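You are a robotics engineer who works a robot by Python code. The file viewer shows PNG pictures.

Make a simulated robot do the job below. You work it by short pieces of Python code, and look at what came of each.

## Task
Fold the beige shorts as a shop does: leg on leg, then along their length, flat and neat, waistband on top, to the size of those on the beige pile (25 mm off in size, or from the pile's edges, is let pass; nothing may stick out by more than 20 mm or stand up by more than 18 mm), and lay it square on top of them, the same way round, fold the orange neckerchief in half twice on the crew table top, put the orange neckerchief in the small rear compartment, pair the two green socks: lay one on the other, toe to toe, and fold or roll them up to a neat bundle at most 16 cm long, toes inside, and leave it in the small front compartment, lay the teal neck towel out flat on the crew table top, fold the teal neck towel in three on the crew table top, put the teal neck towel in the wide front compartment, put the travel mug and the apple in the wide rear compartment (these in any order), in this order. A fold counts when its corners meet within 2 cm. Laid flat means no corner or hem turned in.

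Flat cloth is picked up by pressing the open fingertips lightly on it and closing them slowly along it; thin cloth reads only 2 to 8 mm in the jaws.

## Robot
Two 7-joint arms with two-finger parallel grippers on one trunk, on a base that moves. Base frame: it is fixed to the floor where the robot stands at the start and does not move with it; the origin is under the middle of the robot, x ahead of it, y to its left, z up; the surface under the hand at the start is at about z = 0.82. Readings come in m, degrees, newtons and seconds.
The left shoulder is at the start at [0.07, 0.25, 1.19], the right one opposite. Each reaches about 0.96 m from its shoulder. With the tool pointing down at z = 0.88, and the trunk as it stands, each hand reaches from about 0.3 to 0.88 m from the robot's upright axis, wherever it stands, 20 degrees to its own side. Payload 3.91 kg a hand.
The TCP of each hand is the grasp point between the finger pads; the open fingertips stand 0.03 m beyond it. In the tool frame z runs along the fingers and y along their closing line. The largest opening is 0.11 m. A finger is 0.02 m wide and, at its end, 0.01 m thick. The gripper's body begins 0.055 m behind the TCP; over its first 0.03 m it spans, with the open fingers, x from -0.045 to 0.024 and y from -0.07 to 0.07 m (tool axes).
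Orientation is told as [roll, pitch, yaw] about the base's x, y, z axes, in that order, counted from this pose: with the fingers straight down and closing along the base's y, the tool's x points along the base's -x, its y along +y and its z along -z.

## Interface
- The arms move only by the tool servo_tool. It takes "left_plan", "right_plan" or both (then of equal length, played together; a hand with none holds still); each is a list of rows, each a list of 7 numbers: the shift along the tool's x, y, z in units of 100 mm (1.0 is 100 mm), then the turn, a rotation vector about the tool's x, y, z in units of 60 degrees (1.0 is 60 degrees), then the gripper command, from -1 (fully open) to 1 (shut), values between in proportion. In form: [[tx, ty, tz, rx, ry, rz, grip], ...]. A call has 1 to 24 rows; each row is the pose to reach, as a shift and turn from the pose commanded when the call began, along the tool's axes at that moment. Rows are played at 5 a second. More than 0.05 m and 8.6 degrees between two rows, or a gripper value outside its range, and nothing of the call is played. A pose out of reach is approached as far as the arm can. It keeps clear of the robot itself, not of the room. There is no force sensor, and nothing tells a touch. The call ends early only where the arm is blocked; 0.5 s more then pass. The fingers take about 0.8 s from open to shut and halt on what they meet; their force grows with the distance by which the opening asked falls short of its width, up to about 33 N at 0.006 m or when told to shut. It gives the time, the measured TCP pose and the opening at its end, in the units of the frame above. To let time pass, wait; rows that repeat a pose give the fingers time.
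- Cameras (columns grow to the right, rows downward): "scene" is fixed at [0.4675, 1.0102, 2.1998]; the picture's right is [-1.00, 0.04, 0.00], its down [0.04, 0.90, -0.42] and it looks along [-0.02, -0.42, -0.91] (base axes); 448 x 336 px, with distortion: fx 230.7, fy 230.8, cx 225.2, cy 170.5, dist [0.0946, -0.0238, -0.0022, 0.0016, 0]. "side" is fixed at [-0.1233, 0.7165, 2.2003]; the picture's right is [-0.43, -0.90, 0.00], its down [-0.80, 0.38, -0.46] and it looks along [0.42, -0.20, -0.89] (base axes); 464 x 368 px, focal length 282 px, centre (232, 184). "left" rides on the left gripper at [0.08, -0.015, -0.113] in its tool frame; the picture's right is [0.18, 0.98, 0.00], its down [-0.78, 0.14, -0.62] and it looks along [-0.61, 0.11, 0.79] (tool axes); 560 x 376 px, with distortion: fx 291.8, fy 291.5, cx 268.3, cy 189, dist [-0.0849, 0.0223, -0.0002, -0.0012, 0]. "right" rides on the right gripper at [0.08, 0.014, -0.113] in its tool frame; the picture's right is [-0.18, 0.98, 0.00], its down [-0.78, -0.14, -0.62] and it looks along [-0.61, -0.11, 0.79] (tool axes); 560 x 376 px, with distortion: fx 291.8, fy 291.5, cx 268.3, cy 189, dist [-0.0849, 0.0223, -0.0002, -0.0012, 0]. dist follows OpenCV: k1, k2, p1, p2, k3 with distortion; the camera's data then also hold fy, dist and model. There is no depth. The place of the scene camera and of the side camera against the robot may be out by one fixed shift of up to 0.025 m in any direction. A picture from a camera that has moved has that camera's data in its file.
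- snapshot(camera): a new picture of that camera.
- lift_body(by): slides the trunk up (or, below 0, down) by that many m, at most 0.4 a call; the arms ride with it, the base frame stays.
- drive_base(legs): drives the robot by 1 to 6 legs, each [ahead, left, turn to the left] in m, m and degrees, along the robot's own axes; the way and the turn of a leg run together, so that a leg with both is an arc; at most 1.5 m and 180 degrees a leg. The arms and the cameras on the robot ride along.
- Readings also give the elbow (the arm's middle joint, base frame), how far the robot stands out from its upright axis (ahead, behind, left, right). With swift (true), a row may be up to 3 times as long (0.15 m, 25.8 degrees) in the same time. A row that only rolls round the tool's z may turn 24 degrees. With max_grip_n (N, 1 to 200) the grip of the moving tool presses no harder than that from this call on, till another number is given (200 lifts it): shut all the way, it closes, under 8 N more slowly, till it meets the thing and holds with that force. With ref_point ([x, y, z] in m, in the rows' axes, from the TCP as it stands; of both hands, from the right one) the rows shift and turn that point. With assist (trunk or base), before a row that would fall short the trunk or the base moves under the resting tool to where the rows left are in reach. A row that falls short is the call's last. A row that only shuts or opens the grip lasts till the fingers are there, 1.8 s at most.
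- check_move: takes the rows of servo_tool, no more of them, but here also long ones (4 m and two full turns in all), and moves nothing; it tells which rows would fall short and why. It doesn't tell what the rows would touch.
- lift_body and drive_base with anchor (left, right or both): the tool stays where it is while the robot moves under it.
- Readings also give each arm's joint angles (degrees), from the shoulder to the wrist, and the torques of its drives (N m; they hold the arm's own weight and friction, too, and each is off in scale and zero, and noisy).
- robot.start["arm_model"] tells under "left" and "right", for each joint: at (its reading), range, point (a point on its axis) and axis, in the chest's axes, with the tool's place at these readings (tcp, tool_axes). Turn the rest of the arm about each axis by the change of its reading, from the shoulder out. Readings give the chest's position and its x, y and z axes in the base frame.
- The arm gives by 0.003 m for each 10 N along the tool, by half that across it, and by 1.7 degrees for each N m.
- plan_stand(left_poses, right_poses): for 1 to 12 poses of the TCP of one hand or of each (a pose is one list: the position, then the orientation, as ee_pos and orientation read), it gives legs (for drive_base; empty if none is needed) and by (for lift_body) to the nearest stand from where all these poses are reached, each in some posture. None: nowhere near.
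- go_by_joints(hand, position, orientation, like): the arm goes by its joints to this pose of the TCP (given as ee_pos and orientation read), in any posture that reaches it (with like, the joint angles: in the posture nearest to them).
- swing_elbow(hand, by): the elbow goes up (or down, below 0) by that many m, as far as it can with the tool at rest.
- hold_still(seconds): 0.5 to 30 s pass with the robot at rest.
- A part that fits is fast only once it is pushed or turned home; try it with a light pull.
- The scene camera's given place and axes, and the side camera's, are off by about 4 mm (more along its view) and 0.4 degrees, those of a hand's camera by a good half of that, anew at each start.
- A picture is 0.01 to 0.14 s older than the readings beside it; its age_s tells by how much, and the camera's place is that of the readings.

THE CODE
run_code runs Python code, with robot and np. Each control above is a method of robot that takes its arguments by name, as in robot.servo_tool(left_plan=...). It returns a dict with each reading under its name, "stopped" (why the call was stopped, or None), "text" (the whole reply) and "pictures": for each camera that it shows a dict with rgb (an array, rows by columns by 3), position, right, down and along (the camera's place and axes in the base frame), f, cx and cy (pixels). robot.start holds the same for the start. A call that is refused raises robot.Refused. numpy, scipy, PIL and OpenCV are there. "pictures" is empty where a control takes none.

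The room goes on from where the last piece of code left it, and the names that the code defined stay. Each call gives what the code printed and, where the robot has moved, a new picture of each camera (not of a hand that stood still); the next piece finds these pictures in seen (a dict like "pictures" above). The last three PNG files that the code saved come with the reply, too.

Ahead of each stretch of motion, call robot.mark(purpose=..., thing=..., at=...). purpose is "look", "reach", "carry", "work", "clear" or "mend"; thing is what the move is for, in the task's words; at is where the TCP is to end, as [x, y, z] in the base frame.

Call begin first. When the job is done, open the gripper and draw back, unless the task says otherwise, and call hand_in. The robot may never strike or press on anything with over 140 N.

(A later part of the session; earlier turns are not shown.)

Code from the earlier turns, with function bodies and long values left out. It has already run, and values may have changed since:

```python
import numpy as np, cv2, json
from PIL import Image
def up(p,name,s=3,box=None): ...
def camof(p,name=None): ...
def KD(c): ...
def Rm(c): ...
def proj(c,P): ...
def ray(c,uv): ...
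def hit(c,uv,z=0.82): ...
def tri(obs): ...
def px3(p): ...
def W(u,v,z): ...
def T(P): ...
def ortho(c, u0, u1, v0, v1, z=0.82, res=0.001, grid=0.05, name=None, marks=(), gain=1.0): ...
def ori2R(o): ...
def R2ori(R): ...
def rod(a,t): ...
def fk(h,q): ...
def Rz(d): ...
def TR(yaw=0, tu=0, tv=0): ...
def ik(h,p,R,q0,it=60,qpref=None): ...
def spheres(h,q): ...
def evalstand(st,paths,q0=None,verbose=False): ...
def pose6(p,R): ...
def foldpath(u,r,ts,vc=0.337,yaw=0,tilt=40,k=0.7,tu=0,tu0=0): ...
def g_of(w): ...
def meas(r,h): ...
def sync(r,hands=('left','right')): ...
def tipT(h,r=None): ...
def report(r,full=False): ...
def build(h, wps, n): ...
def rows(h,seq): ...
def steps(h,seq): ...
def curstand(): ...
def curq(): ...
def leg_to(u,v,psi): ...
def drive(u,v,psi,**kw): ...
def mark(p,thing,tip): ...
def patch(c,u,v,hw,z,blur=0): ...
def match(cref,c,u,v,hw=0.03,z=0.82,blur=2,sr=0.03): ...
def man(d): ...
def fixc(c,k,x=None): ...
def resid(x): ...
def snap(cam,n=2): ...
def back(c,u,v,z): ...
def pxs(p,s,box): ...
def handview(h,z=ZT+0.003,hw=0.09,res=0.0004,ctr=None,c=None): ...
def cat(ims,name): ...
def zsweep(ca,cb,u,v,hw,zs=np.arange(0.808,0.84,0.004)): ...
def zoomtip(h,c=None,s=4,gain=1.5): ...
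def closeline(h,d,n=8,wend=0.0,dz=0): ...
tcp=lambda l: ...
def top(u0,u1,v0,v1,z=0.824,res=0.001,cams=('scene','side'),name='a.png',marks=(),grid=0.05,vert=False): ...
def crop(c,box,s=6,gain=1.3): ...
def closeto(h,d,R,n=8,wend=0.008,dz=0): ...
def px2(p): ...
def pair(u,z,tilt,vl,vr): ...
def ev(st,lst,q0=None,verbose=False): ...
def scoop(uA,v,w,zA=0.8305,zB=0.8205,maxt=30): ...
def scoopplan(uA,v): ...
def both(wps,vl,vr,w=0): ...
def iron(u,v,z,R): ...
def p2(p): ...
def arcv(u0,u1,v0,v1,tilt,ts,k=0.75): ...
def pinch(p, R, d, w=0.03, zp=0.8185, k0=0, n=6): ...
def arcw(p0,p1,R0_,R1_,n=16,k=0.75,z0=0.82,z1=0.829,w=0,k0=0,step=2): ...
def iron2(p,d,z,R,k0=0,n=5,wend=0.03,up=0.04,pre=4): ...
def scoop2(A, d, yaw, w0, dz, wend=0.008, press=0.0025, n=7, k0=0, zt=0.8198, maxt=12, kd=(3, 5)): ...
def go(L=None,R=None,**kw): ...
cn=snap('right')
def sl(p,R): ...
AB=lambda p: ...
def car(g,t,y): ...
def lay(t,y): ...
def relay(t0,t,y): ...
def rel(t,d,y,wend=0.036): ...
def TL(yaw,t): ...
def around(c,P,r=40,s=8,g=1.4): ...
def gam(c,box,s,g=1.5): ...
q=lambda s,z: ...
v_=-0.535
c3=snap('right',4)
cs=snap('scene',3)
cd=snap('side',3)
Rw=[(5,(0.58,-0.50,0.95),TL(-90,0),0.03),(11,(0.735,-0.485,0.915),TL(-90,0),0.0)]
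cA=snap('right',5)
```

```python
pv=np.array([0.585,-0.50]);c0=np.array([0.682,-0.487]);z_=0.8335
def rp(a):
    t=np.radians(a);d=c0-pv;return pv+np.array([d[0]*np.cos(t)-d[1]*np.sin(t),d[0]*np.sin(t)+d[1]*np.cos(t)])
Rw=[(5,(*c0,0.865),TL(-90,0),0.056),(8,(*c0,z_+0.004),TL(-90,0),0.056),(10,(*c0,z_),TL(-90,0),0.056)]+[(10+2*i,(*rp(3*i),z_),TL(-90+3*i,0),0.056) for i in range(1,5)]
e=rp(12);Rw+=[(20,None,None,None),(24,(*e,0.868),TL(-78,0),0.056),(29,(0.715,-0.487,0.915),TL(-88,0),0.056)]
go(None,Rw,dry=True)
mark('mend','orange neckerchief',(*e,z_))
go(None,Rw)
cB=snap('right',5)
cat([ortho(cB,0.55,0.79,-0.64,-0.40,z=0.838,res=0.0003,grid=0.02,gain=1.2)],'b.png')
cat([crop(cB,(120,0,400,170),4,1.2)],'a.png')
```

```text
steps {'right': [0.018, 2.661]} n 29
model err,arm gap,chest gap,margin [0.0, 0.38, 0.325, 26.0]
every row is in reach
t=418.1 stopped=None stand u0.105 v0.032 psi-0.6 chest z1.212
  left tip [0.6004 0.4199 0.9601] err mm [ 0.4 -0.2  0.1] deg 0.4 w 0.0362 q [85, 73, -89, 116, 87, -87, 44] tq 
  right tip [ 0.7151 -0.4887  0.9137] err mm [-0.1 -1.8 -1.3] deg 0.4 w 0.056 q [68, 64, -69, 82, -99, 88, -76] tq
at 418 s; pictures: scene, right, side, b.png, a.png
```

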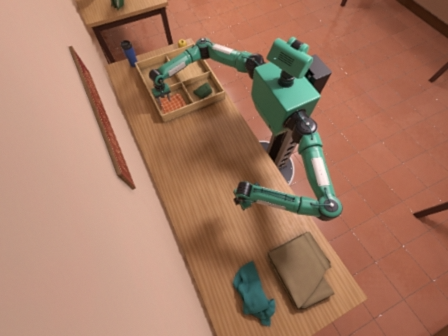

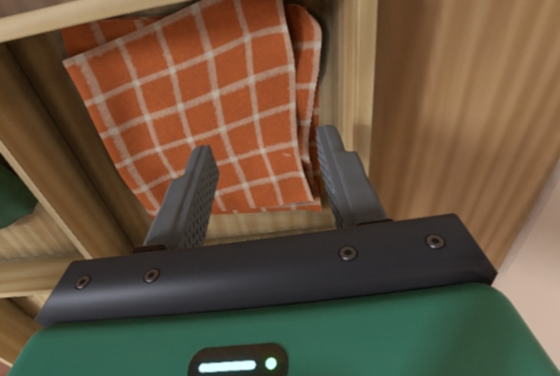

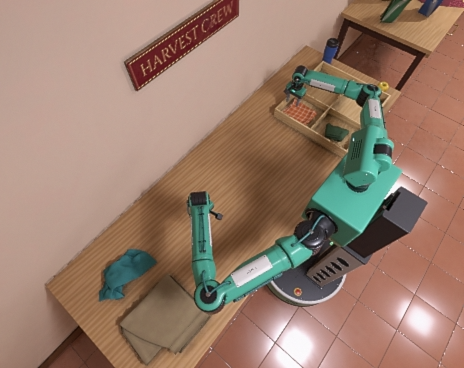

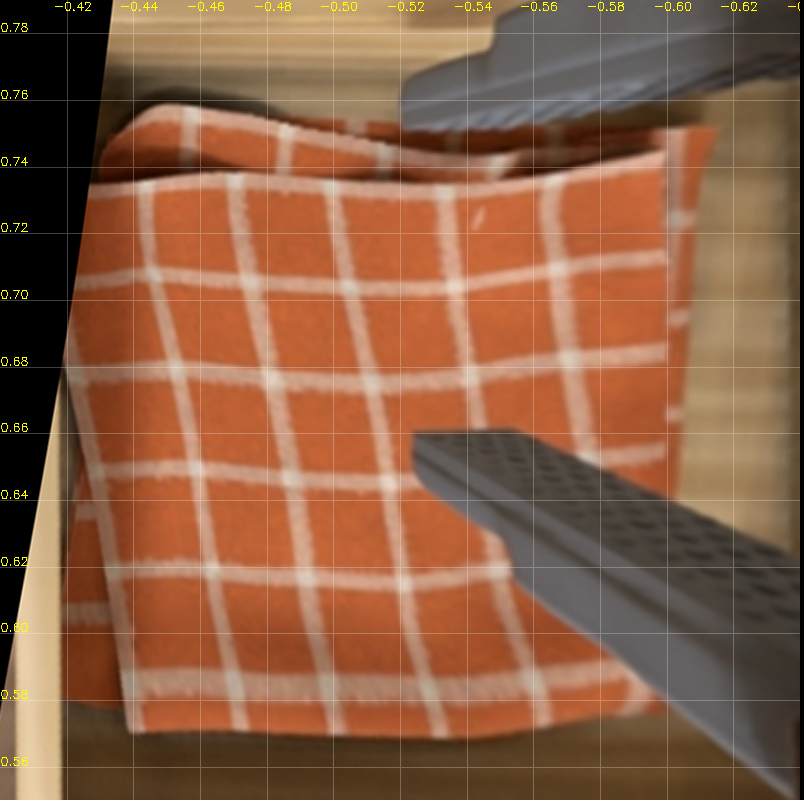

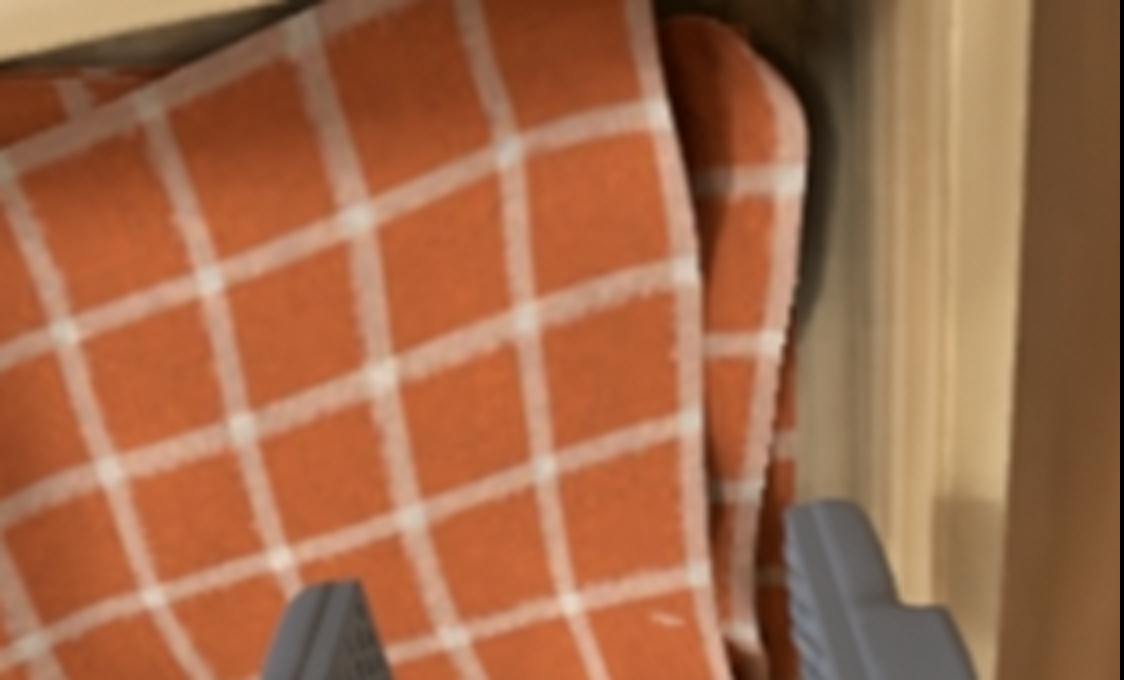

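```python
Rw=[(9,(0.70,-0.455,0.912),TL(-155,0),0.0)]
mark('look','orange neckerchief',(0.70,-0.455,0.912))
go(None,Rw)
cC=snap('right',5);print(T(cC['position']))
cat([ortho(c,0.66,0.79,-0.52,-0.40,z=0.838,res=0.0002,grid=0.01,gain=1.2) for c in(cC,cB)],'b.png')
cat([crop(cC,(150,0,430,170),4,1.2)],'a.png')
```

```text
stretched 1.17 rows 11
t=420.8 stopped=None stand u0.105 v0.032 psi-0.6 chest z1.212
  left tip [0.6004 0.4199 0.9602] err mm [ 0.4 -0.2  0.2] deg 0.4 w 0.0362 q [85, 73, -89, 116, 87, -87, 44] tq 
  right tip [ 0.6995 -0.4572  0.9116] err mm [-0.5 -2.4 -0.4] deg 0.2 w 0.0002 q [64, 65, -66, 88, -101, 90, -4] tq 
[ 0.7768 -0.4392  1.0538]
at 421 s; pictures: scene, right, side, b.png, a.png
```

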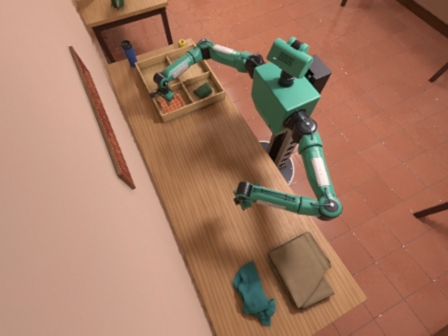

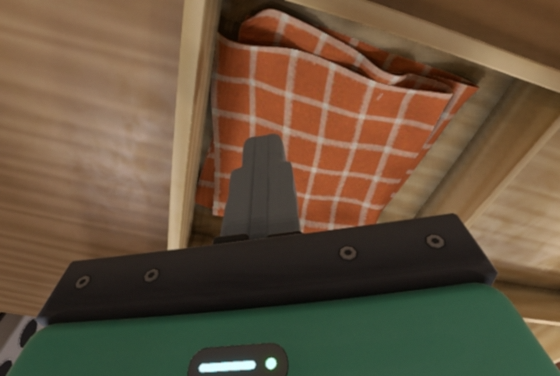

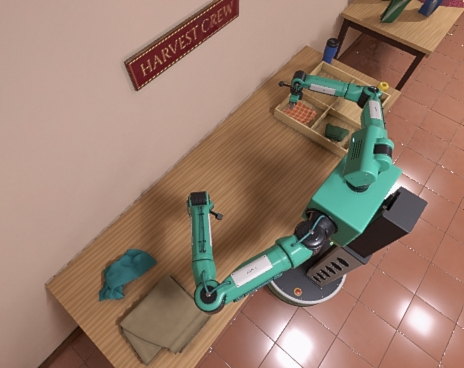

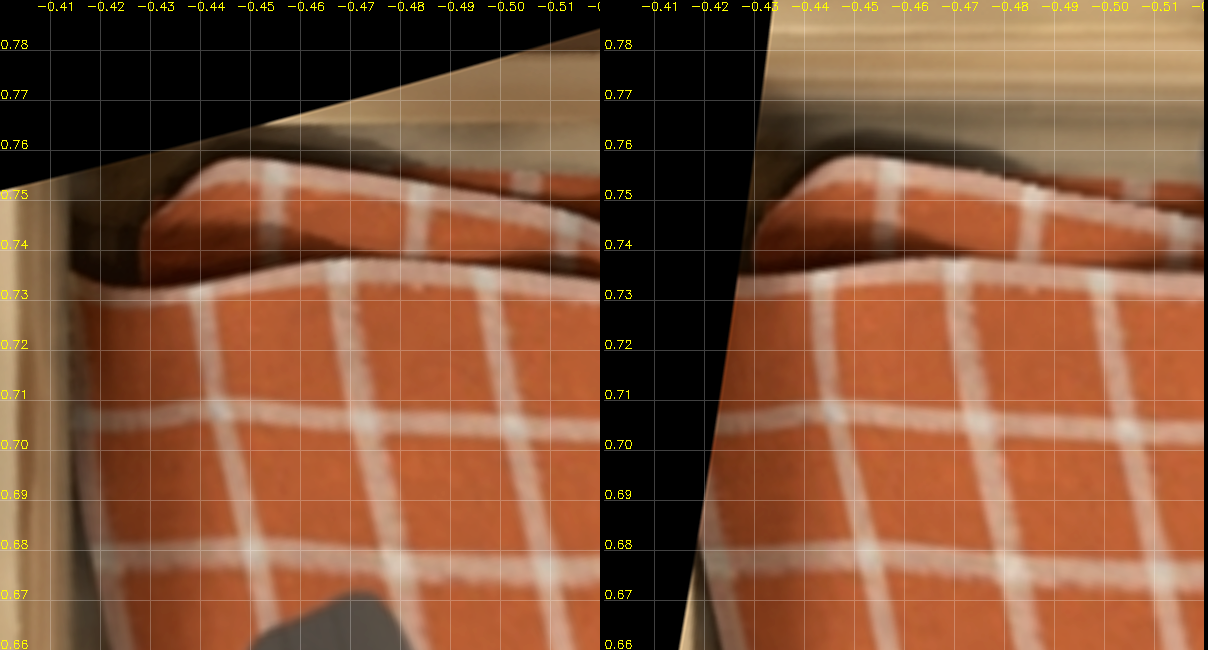

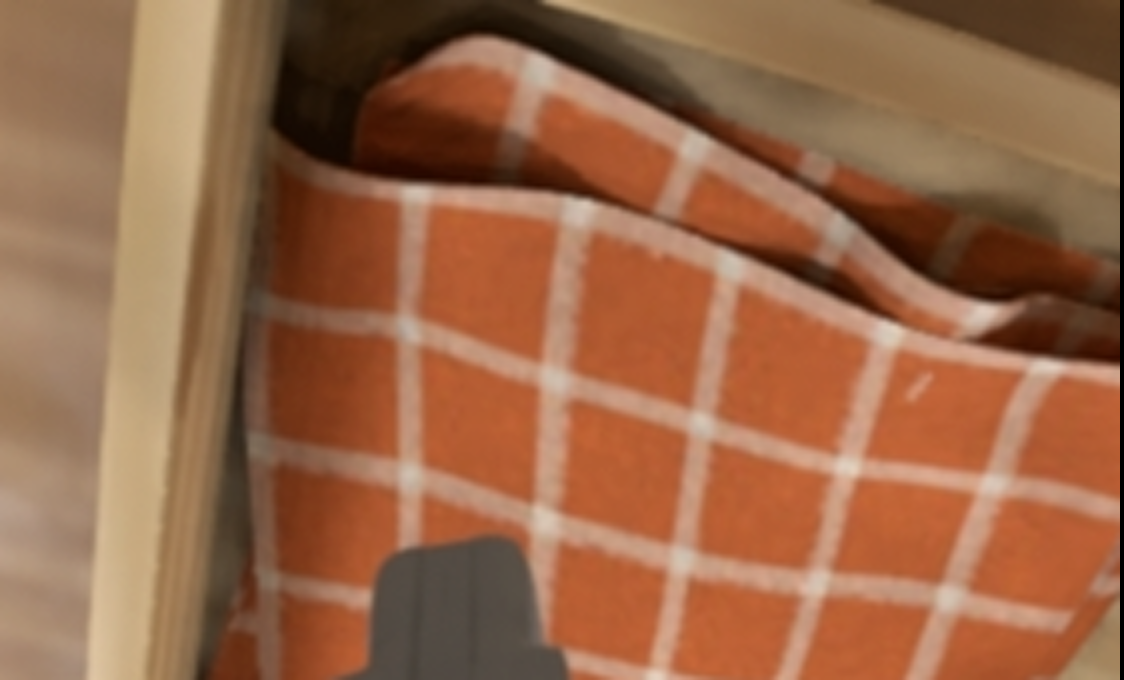

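```python
c0=np.array([0.722,-0.485]);R_=TL(-160,0);d_=np.array([0.003,0.0145])
Rw=[(4,(*c0,0.862),R_,0),(7,(*c0,0.838),R_,0),(9,(*c0,0.8335),R_,0),(13,(*(c0+d_),0.8335),R_,0),(15,None,None,0),(19,(*(c0+d_),0.87),R_,0),(23,(0.705,-0.455,0.914),TL(-155,0),0)]
mark('mend','orange neckerchief',(*(c0+d_),0.8335))
go(None,Rw)
cD=snap('right',5)
cat([ortho(c,0.66,0.79,-0.52,-0.40,z=0.838,res=0.0002,grid=0.01,gain=1.4) for c in(cD,cC)],'b.png')
cat([gam(cD,(180,0,490,230),4,1.3)],'a.png')
```

```text
t=425.8 stopped=None stand u0.105 v0.032 psi-0.6 chest z1.213
  left tip [0.6003 0.4201 0.9601] err mm [0.2 0.  0.1] deg 0.4 w 0.0362 q [85, 73, -89, 116, 87, -87, 44] tq 
  right tip [ 0.7038 -0.4568  0.9132] err mm [-1.5 -1.8 -0.8] deg 0.5 w 0.0002 q [65, 64, -67, 88, -101, 89, -4] tq
at 426 s; pictures: scene, right, side, b.png, a.png
```

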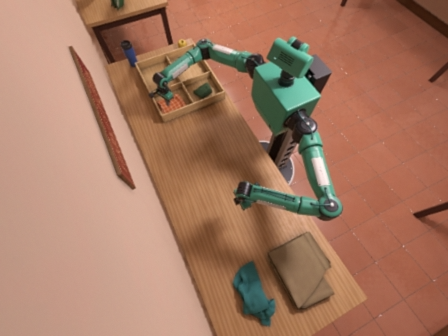

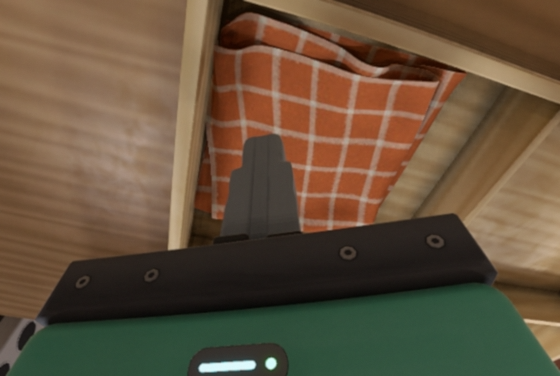

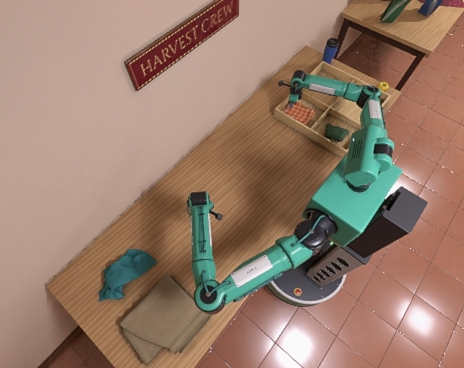

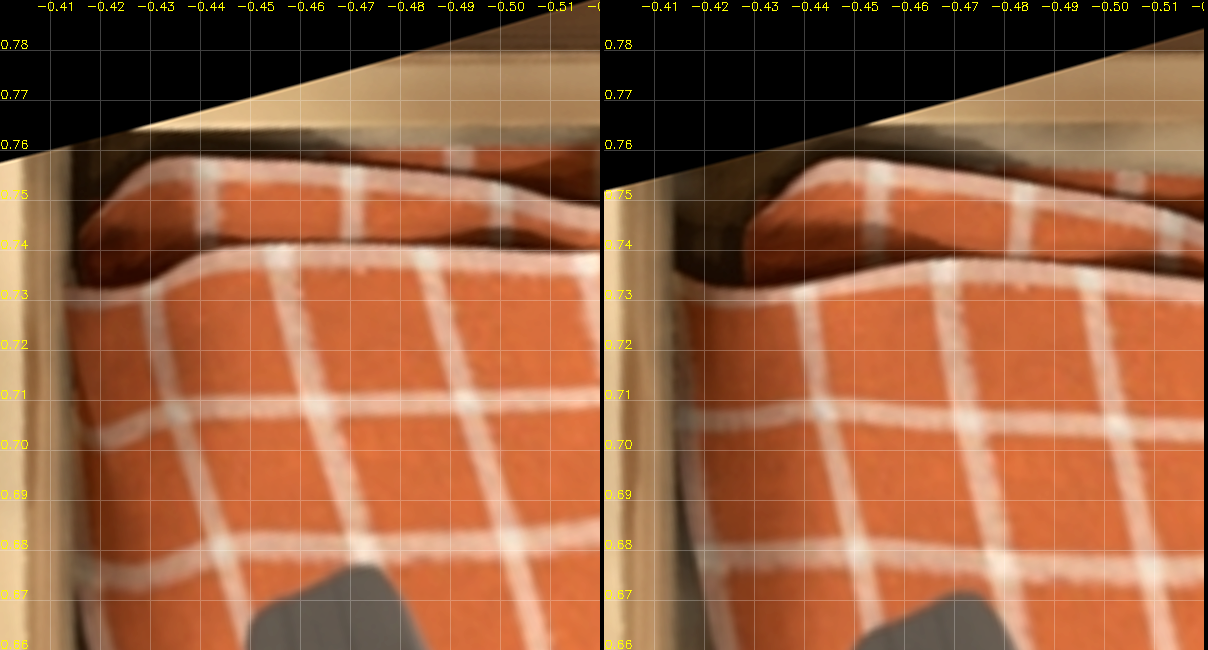

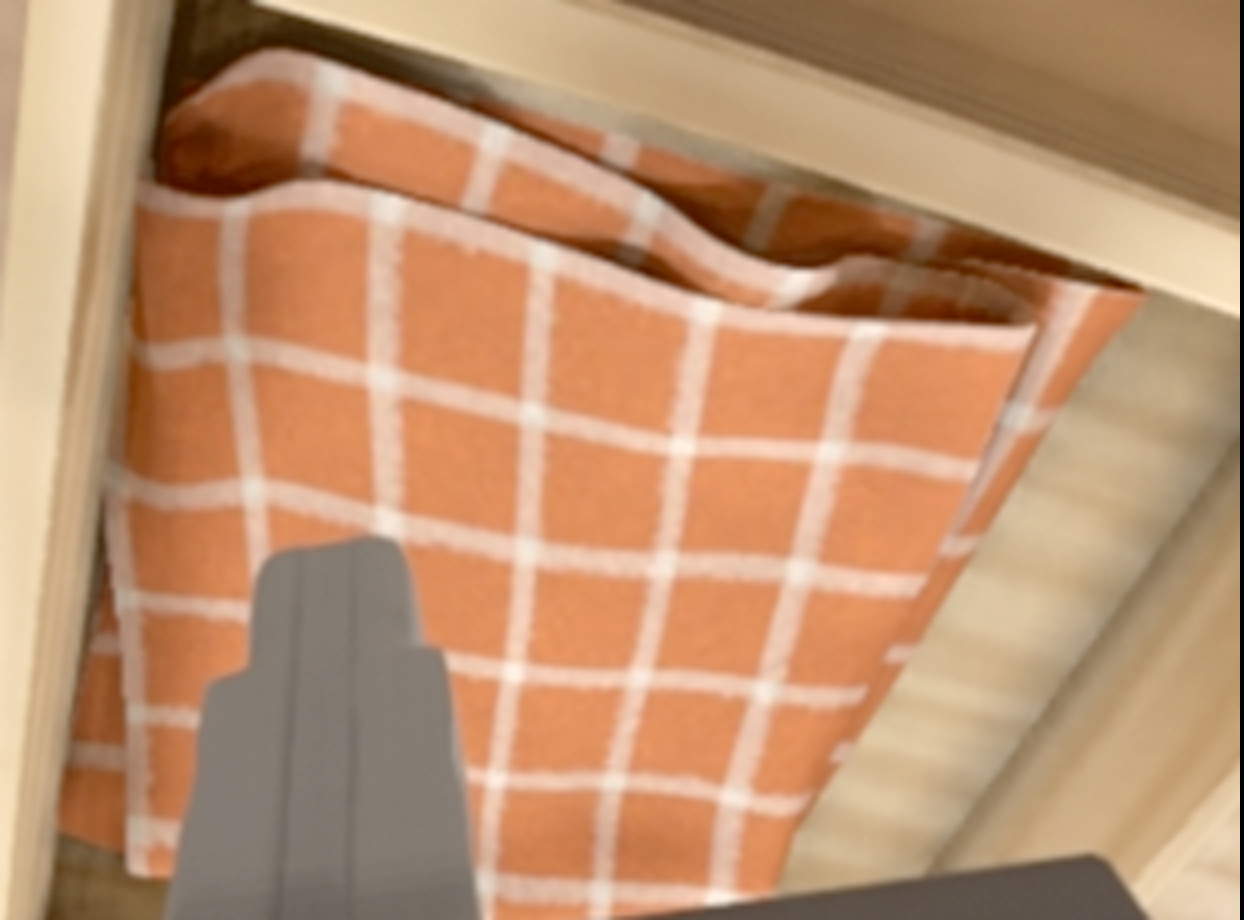

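```python
c0=np.array([0.598,-0.472]);R_=TL(-150,0);d_=np.array([0.0,0.012])
Rw=[(4,(*(c0+[0.02,0]),0.875),R_,0),(8,(*c0,0.839),R_,0),(10,(*c0,0.8335),R_,0),(14,(*(c0+d_),0.8335),R_,0),(16,None,None,0),(20,(*(c0+d_),0.872),R_,0),(24,(0.595,-0.44,0.93),TL(-140,0),0.03)]
mark('mend','orange neckerchief',(*(c0+d_),0.8335))
go(None,Rw)
cE=snap('right',5)
cat([ortho(cE,0.53,0.70,-0.55,-0.39,z=0.838,res=0.00025,grid=0.01,gain=1.4)],'b.png')
cat([around(snap(k,4),(0.65,-0.5,0.84),r=25,s=12) for k in('scene','side')],'a.png')
```

```text
t=430.9 stopped=None stand u0.105 v0.032 psi-0.6 chest z1.213
  left tip [0.6003 0.42   0.9602] err mm [ 0.3 -0.1  0.2] deg 0.4 w 0.0362 q [85, 73, -89, 116, 87, -87, 44] tq 
  right tip [ 0.5941 -0.4415  0.931 ] err mm [-1.1 -1.4  1. ] deg 0.3 w 0.0299 q [59, 79, -64, 109, -97, 87, -11] tq
at 431 s; pictures: scene, right, side, b.png, a.png
```

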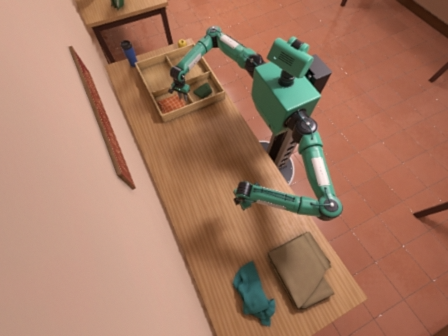

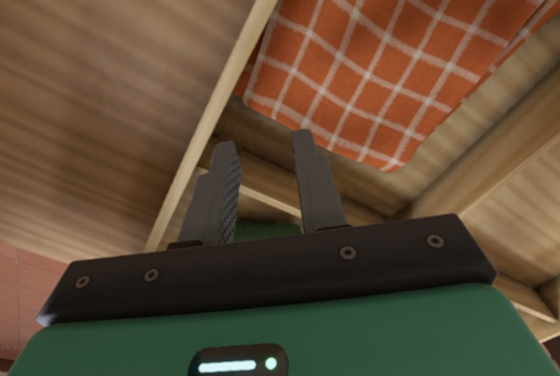

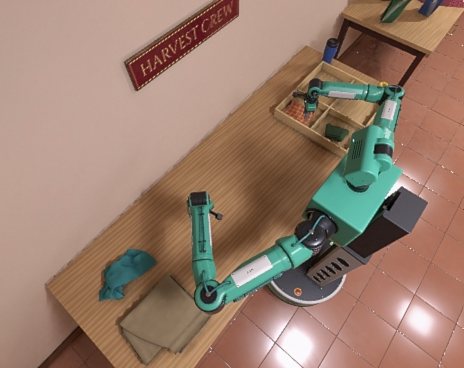

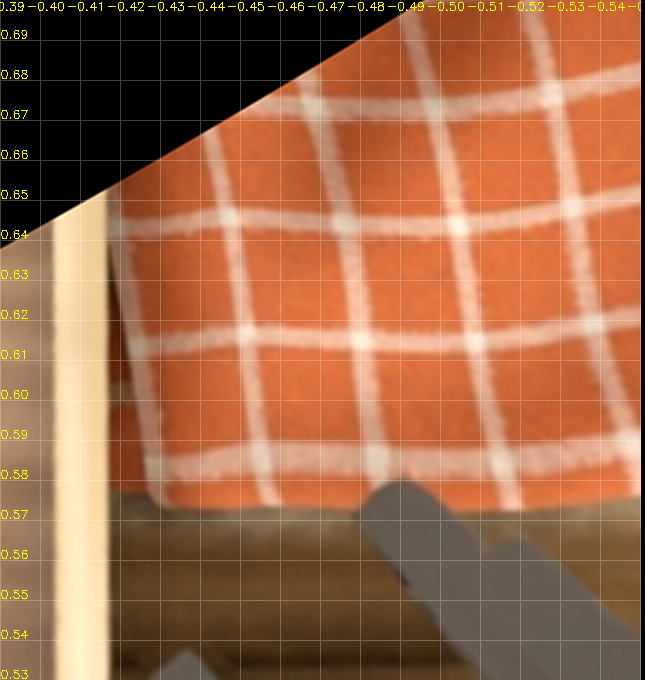

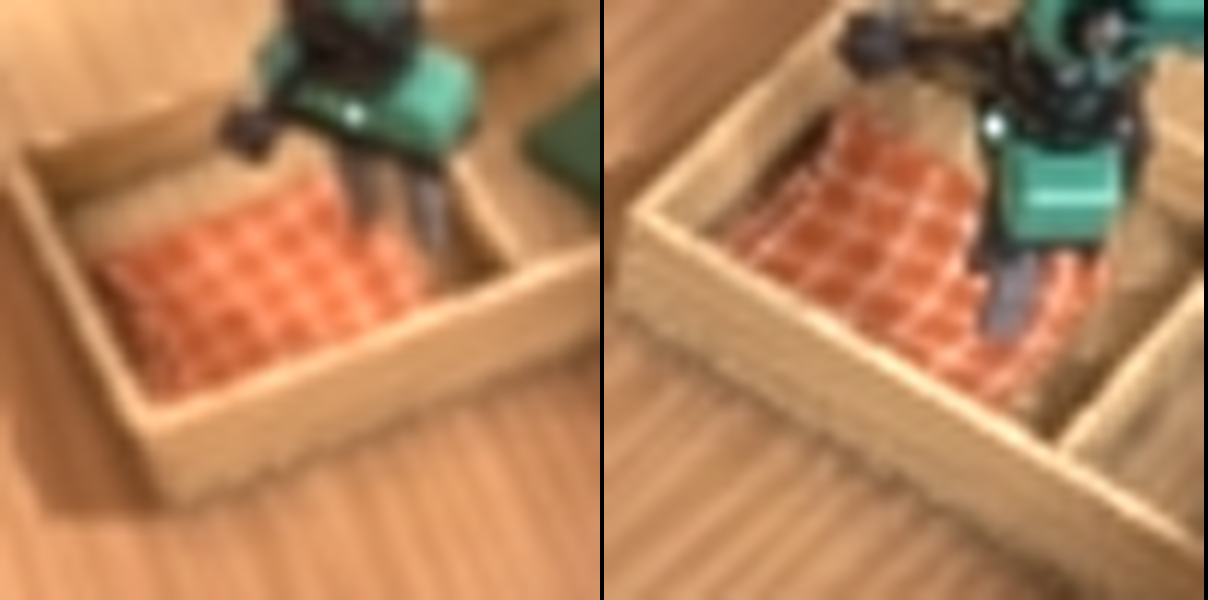

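```python
Lw=[(16,(0.735,0.255,1.0),TR(0),0.04)]
Rw=[(5,(0.61,-0.35,0.965),TR(-105),0.03),(12,(0.66,-0.13,0.985),TR(-45),0.03),(18,(0.69,-0.02,0.975),TR(-5),0.03)]
go(Lw,Rw,dry=True)
mark('reach','teal neck towel',(0.69,0.63,0.975))
go(Lw,Rw)
drive(0.10,0.68,0)
cl=snap('left',4);cr=snap('right',4)
cat([ortho(c,0.62,0.88,0.62,1.04,z=0.835,res=0.0005,grid=0.02,gain=1.4) for c in(cl,cr)],'b.png')
```

```text
stretched 1.08 rows 20
steps {'left': [0.017, 0.0], 'right': [0.034, 8.364]} n 20
model err,arm gap,chest gap,margin [0.0, 0.13, 0.309, 12.0]
every row is in reach
stretched 1.08 rows 20
t=435.9 stopped=None stand u0.105 v0.032 psi-0.6 chest z1.212
  left tip [0.7366 0.2552 0.9987] err mm [ 1.6  0.2 -1.3] deg 0.2 w 0.0394 q [89, 42, -88, 94, 89, -92, 52] tq 
  right tip [ 0.6896 -0.023   0.9753] err mm [-0.4 -3.2  0.3] deg 0.4 w 0.0299 q [78, 24, -76, 96, -101, 100, -105] tq 
t=439.6 stopped=None stand u0.093 v0.678 psi0.4 chest z1.212
  left tip [0.7249 0.9054 0.999 ] err mm [0. 0. 0.] deg 0.0 w 0.0394 q [90, 42, -88, 94, 89, -92, 52] tq 
  right tip [0.6804 0.6256 0.9745] err mm [0. 0. 0.] deg 0.0 w 0.0299 q [78, 24, -76, 96, -101, 100, -105] tq
at 440 s; pictures: scene, right, left, side, b.png
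```

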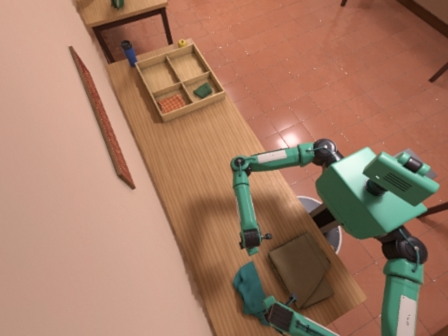

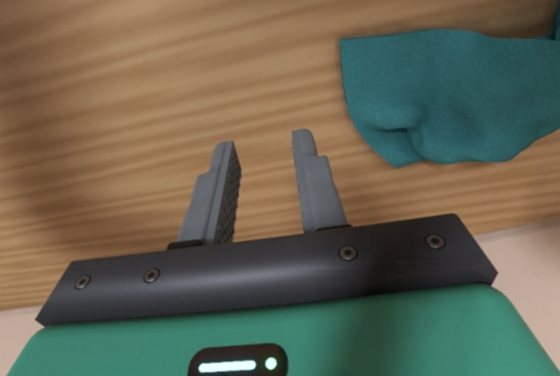

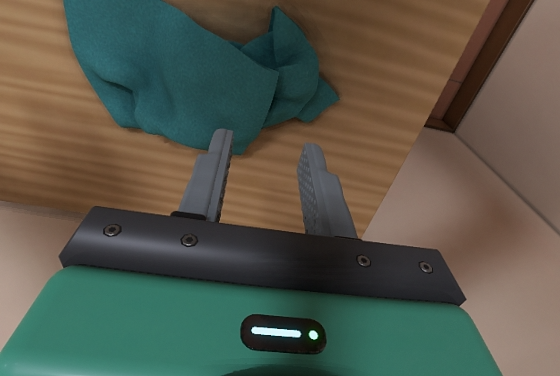

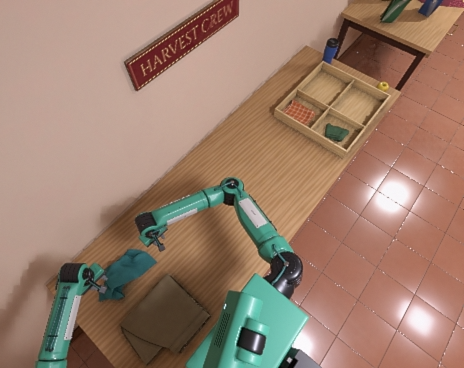

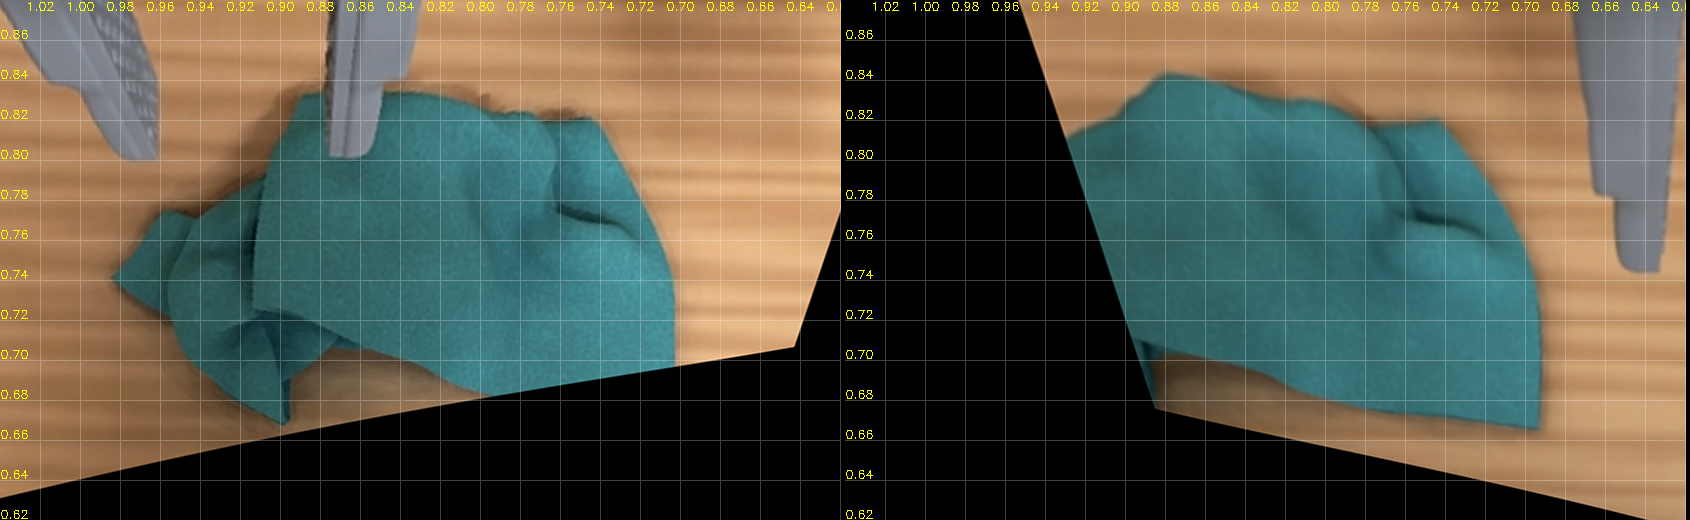

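```python
cat([gam(cl,(50,0,360,170),5,1.5)],'a.png')
cat([gam(cr,(320,0,560,180),5,1.5)],'b.png')
cs=snap('scene',5);cd=snap('side',5)
cat([around(c,(0.75,0.84,0.84),r=42,s=9) for c in(cs,cd)],'c.png')
print(T(cl['position']),T(cr['position']))
```

```text
[0.6417 0.8874 1.1425] [0.6017 0.6434 1.1171]
at 440 s; pictures: a.png, b.png, c.png
```

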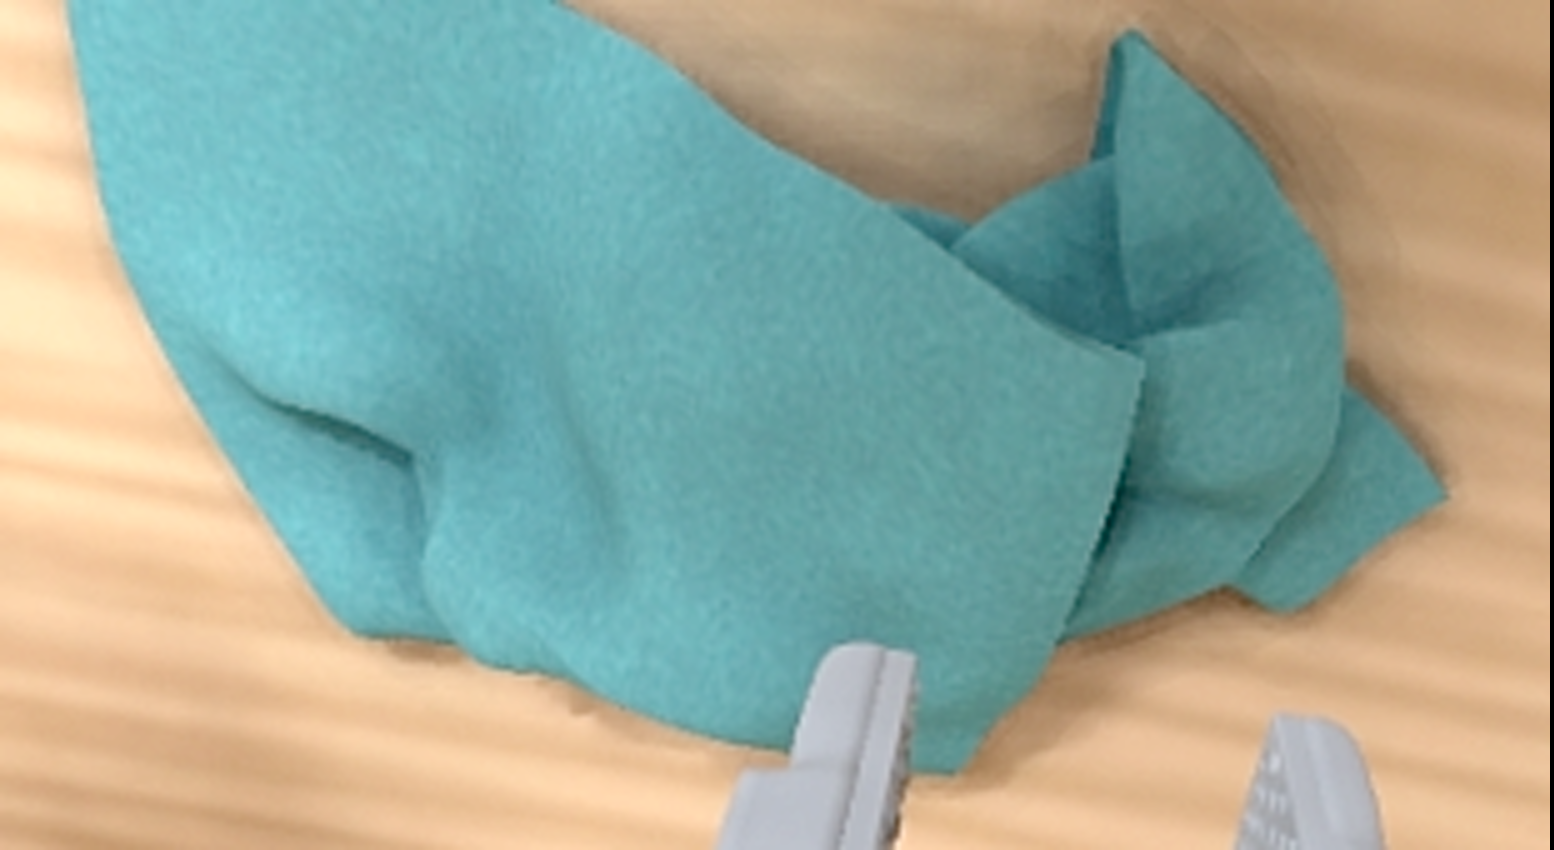

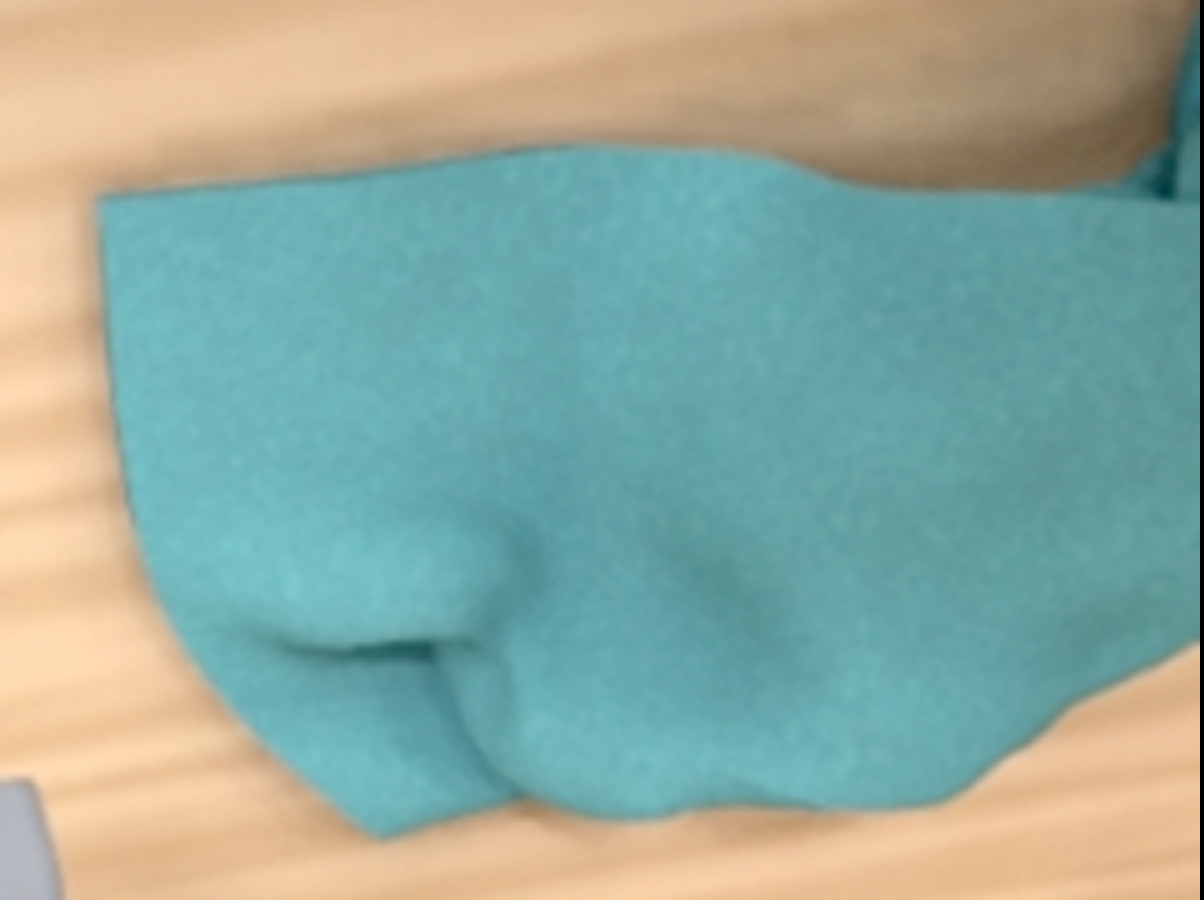

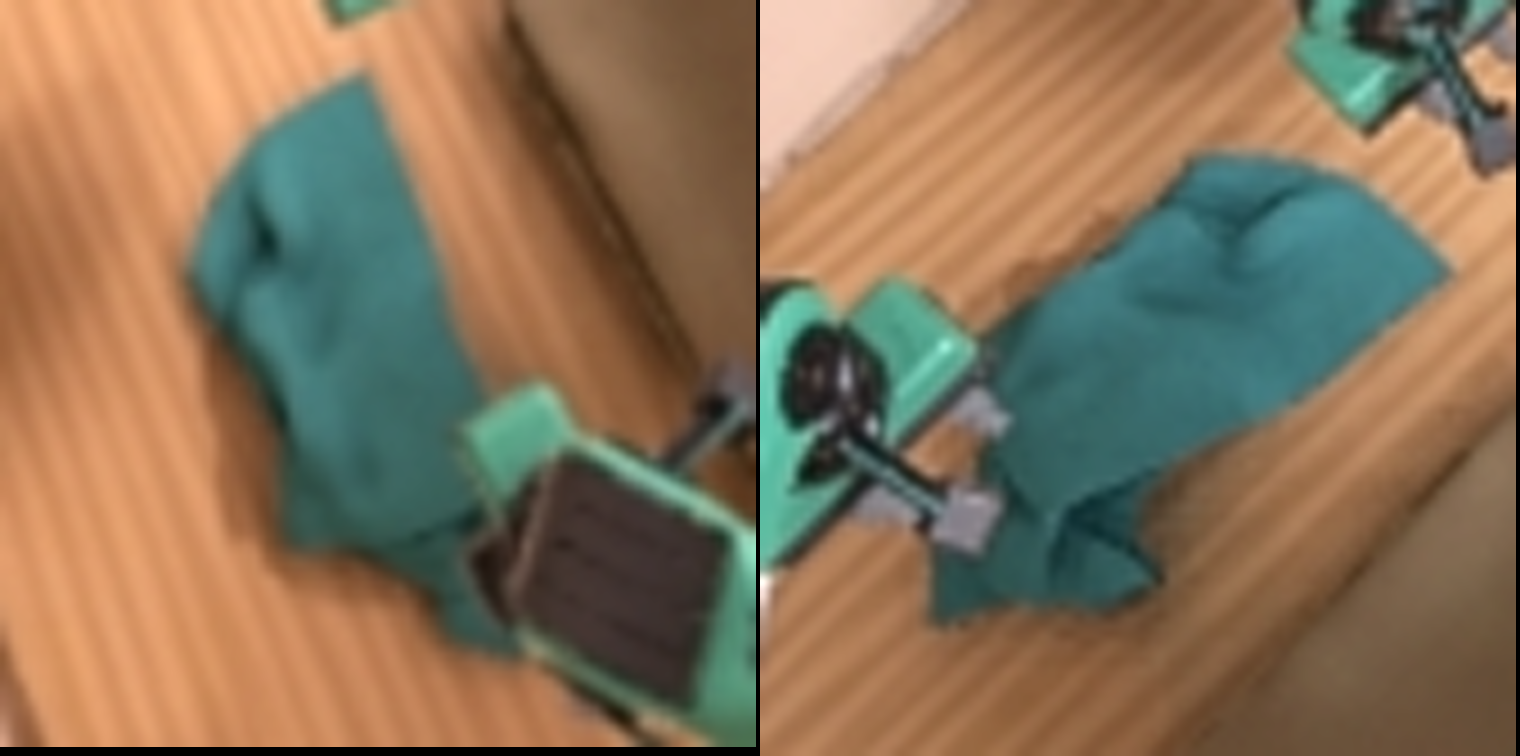

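```python
def org(c,P,r): 
    x,y=proj(c,W(*P)).round().astype(int).ravel()[:2];return np.array([max(0,x-r),max(0,y-r)])
od=org(cd,(0.75,0.84,0.84),42);os_=org(cs,(0.75,0.84,0.84),42)
pl=lambda x,y:np.array([50+(x+0.5)/5-0.5,(y+0.5)/5-0.5]);pr=lambda x,y:np.array([320+(x+0.5)/5-0.5,(y+0.5)/5-0.5])
pd=lambda x,y:od+(np.array([x-760,y])+0.5)/9-0.5;ps=lambda x,y:os_+(np.array([x,y])+0.5)/9-0.5
for nm,obs in (('C2',[(cl,pl(1143,362)),(cd,pd(1042,530))]),('tipnear',[(cl,pl(1130,32)),(cd,pd(1163,580))]),('tipleft',[(cl,pl(1447,495)),(cd,pd(935,628))]),('C1',[(cr,pr(100,198)),(cd,pd(1452,270)),(cs,ps(365,72))]),('kink',[(cl,pl(415,460)),(cr,pr(435,648))])):
    P,e=tri(obs);print(nm,T(P).round(4),np.round(e,4))
ims=[]
for z in(0.85,0.865,0.88):
    a=ortho(cl,0.66,0.76,0.76,0.94,z=z,res=0.0004,grid=0);b=ortho(cr,0.66,0.76,0.76,0.94,z=z,res=0.0004,grid=0);d=ortho(cd,0.66,0.76,0.76,0.94,z=z,res=0.0004,grid=0.02)
    ims.append(np.hstack([np.clip(x*1.5,0,255).astype(np.uint8) for x in(ortho(cl,0.66,0.76,0.76,0.94,z=z,res=0.0004,grid=0.02),ortho(cr,0.66,0.76,0.76,0.94,z=z,res=0.0004,grid=0.02),d)]))
Image.fromarray(np.vstack(ims)).save('a.png')
```

```text
C2 [0.708  0.9079 0.9015] [0.0003 0.0003]
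tipnear [0.669  0.897  0.8302] [0.0016 0.0016]
tipleft [0.7413 0.9849 0.8301] [0.0013 0.0013]
C1 [0.6725 0.6957 0.8207] [0.0037 0.0026 0.0012]
kink [0.7789 0.759  0.8253] [0.001 0.001]
at 440 s; pictures: a.png
```

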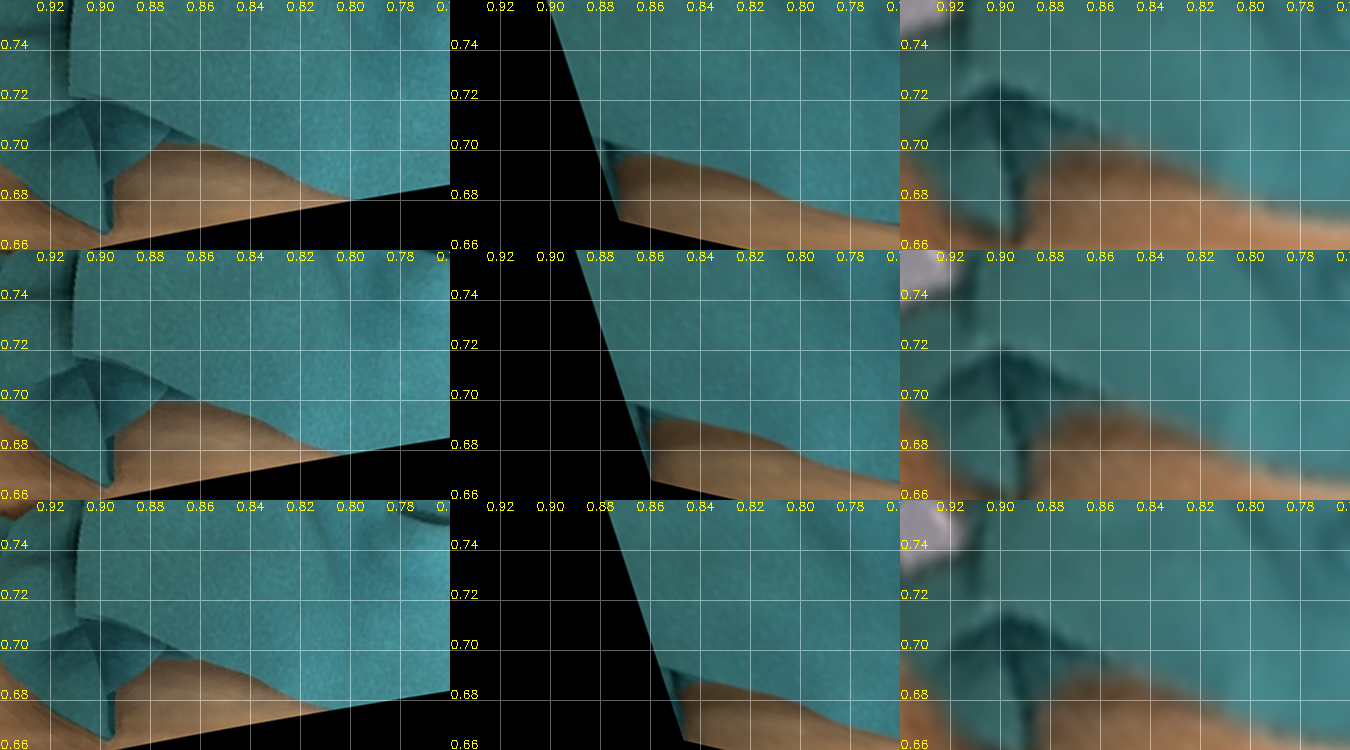

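```python
tl=50;ax=np.array([np.sin(np.radians(tl)),0,-np.cos(np.radians(tl))])
g2=np.array([0.725,0.892,0.888]);pre=g2-ax*0.075
Lw=[(8,(0.69,0.90,0.975),TR(-50,25,0),0.04),(15,tuple(pre),TR(-90,tl,0),0.04)]
Rw=[(8,(0.688,0.66,0.93),TR(-50),0.03),(15,(0.693,0.70,0.875),TR(-90,0,0),0.03)]
go(Lw,Rw,dry=True)
```

```text
steps {'left': [0.01, 8.402], 'right': [0.012, 6.865]} n 15
model err,arm gap,chest gap,margin [0.0, 0.064, 0.22, 15.0]
every row is in reach
at 440 s; pictures: scene, side
```

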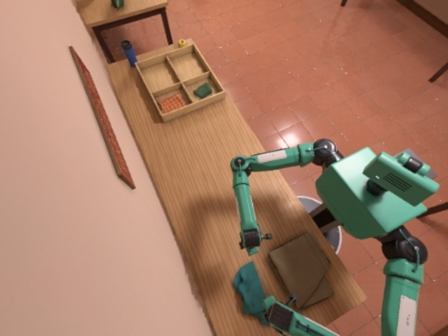

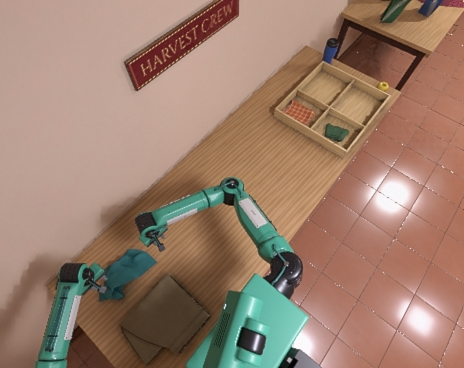

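```python
mark('reach','teal neck towel',tuple(pre))
go(Lw,Rw)
cl2=snap('left',4);cr2=snap('right',4);print(T(cl2['position']),T(cr2['position']))
cat([gam(cl2,(100,0,460,260),4,1.5)],'a.png')
cat([ortho(cr2,0.63,0.77,0.66,0.80,z=0.823,res=0.0003,grid=0.02,gain=1.4)],'b.png')
```

```text
t=443.1 stopped=None stand u0.093 v0.678 psi0.4 chest z1.214
  left tip [0.6654 0.8935 0.9359] err mm [-2.1  1.4 -0.3] deg 0.2 w 0.0394 q [83, 54, -107, 131, 19, -73, 4] tq 
  right tip [0.6936 0.7007 0.8749] err mm [ 0.6  0.7 -0.1] deg 0.2 w 0.0299 q [67, 12, -75, 84, -114, 96, -22] tq 
[0.5462 0.9729 1.0188] [0.7078 0.7773 1.0178]
at 443 s; pictures: scene, right, left, side, a.png, b.png
```

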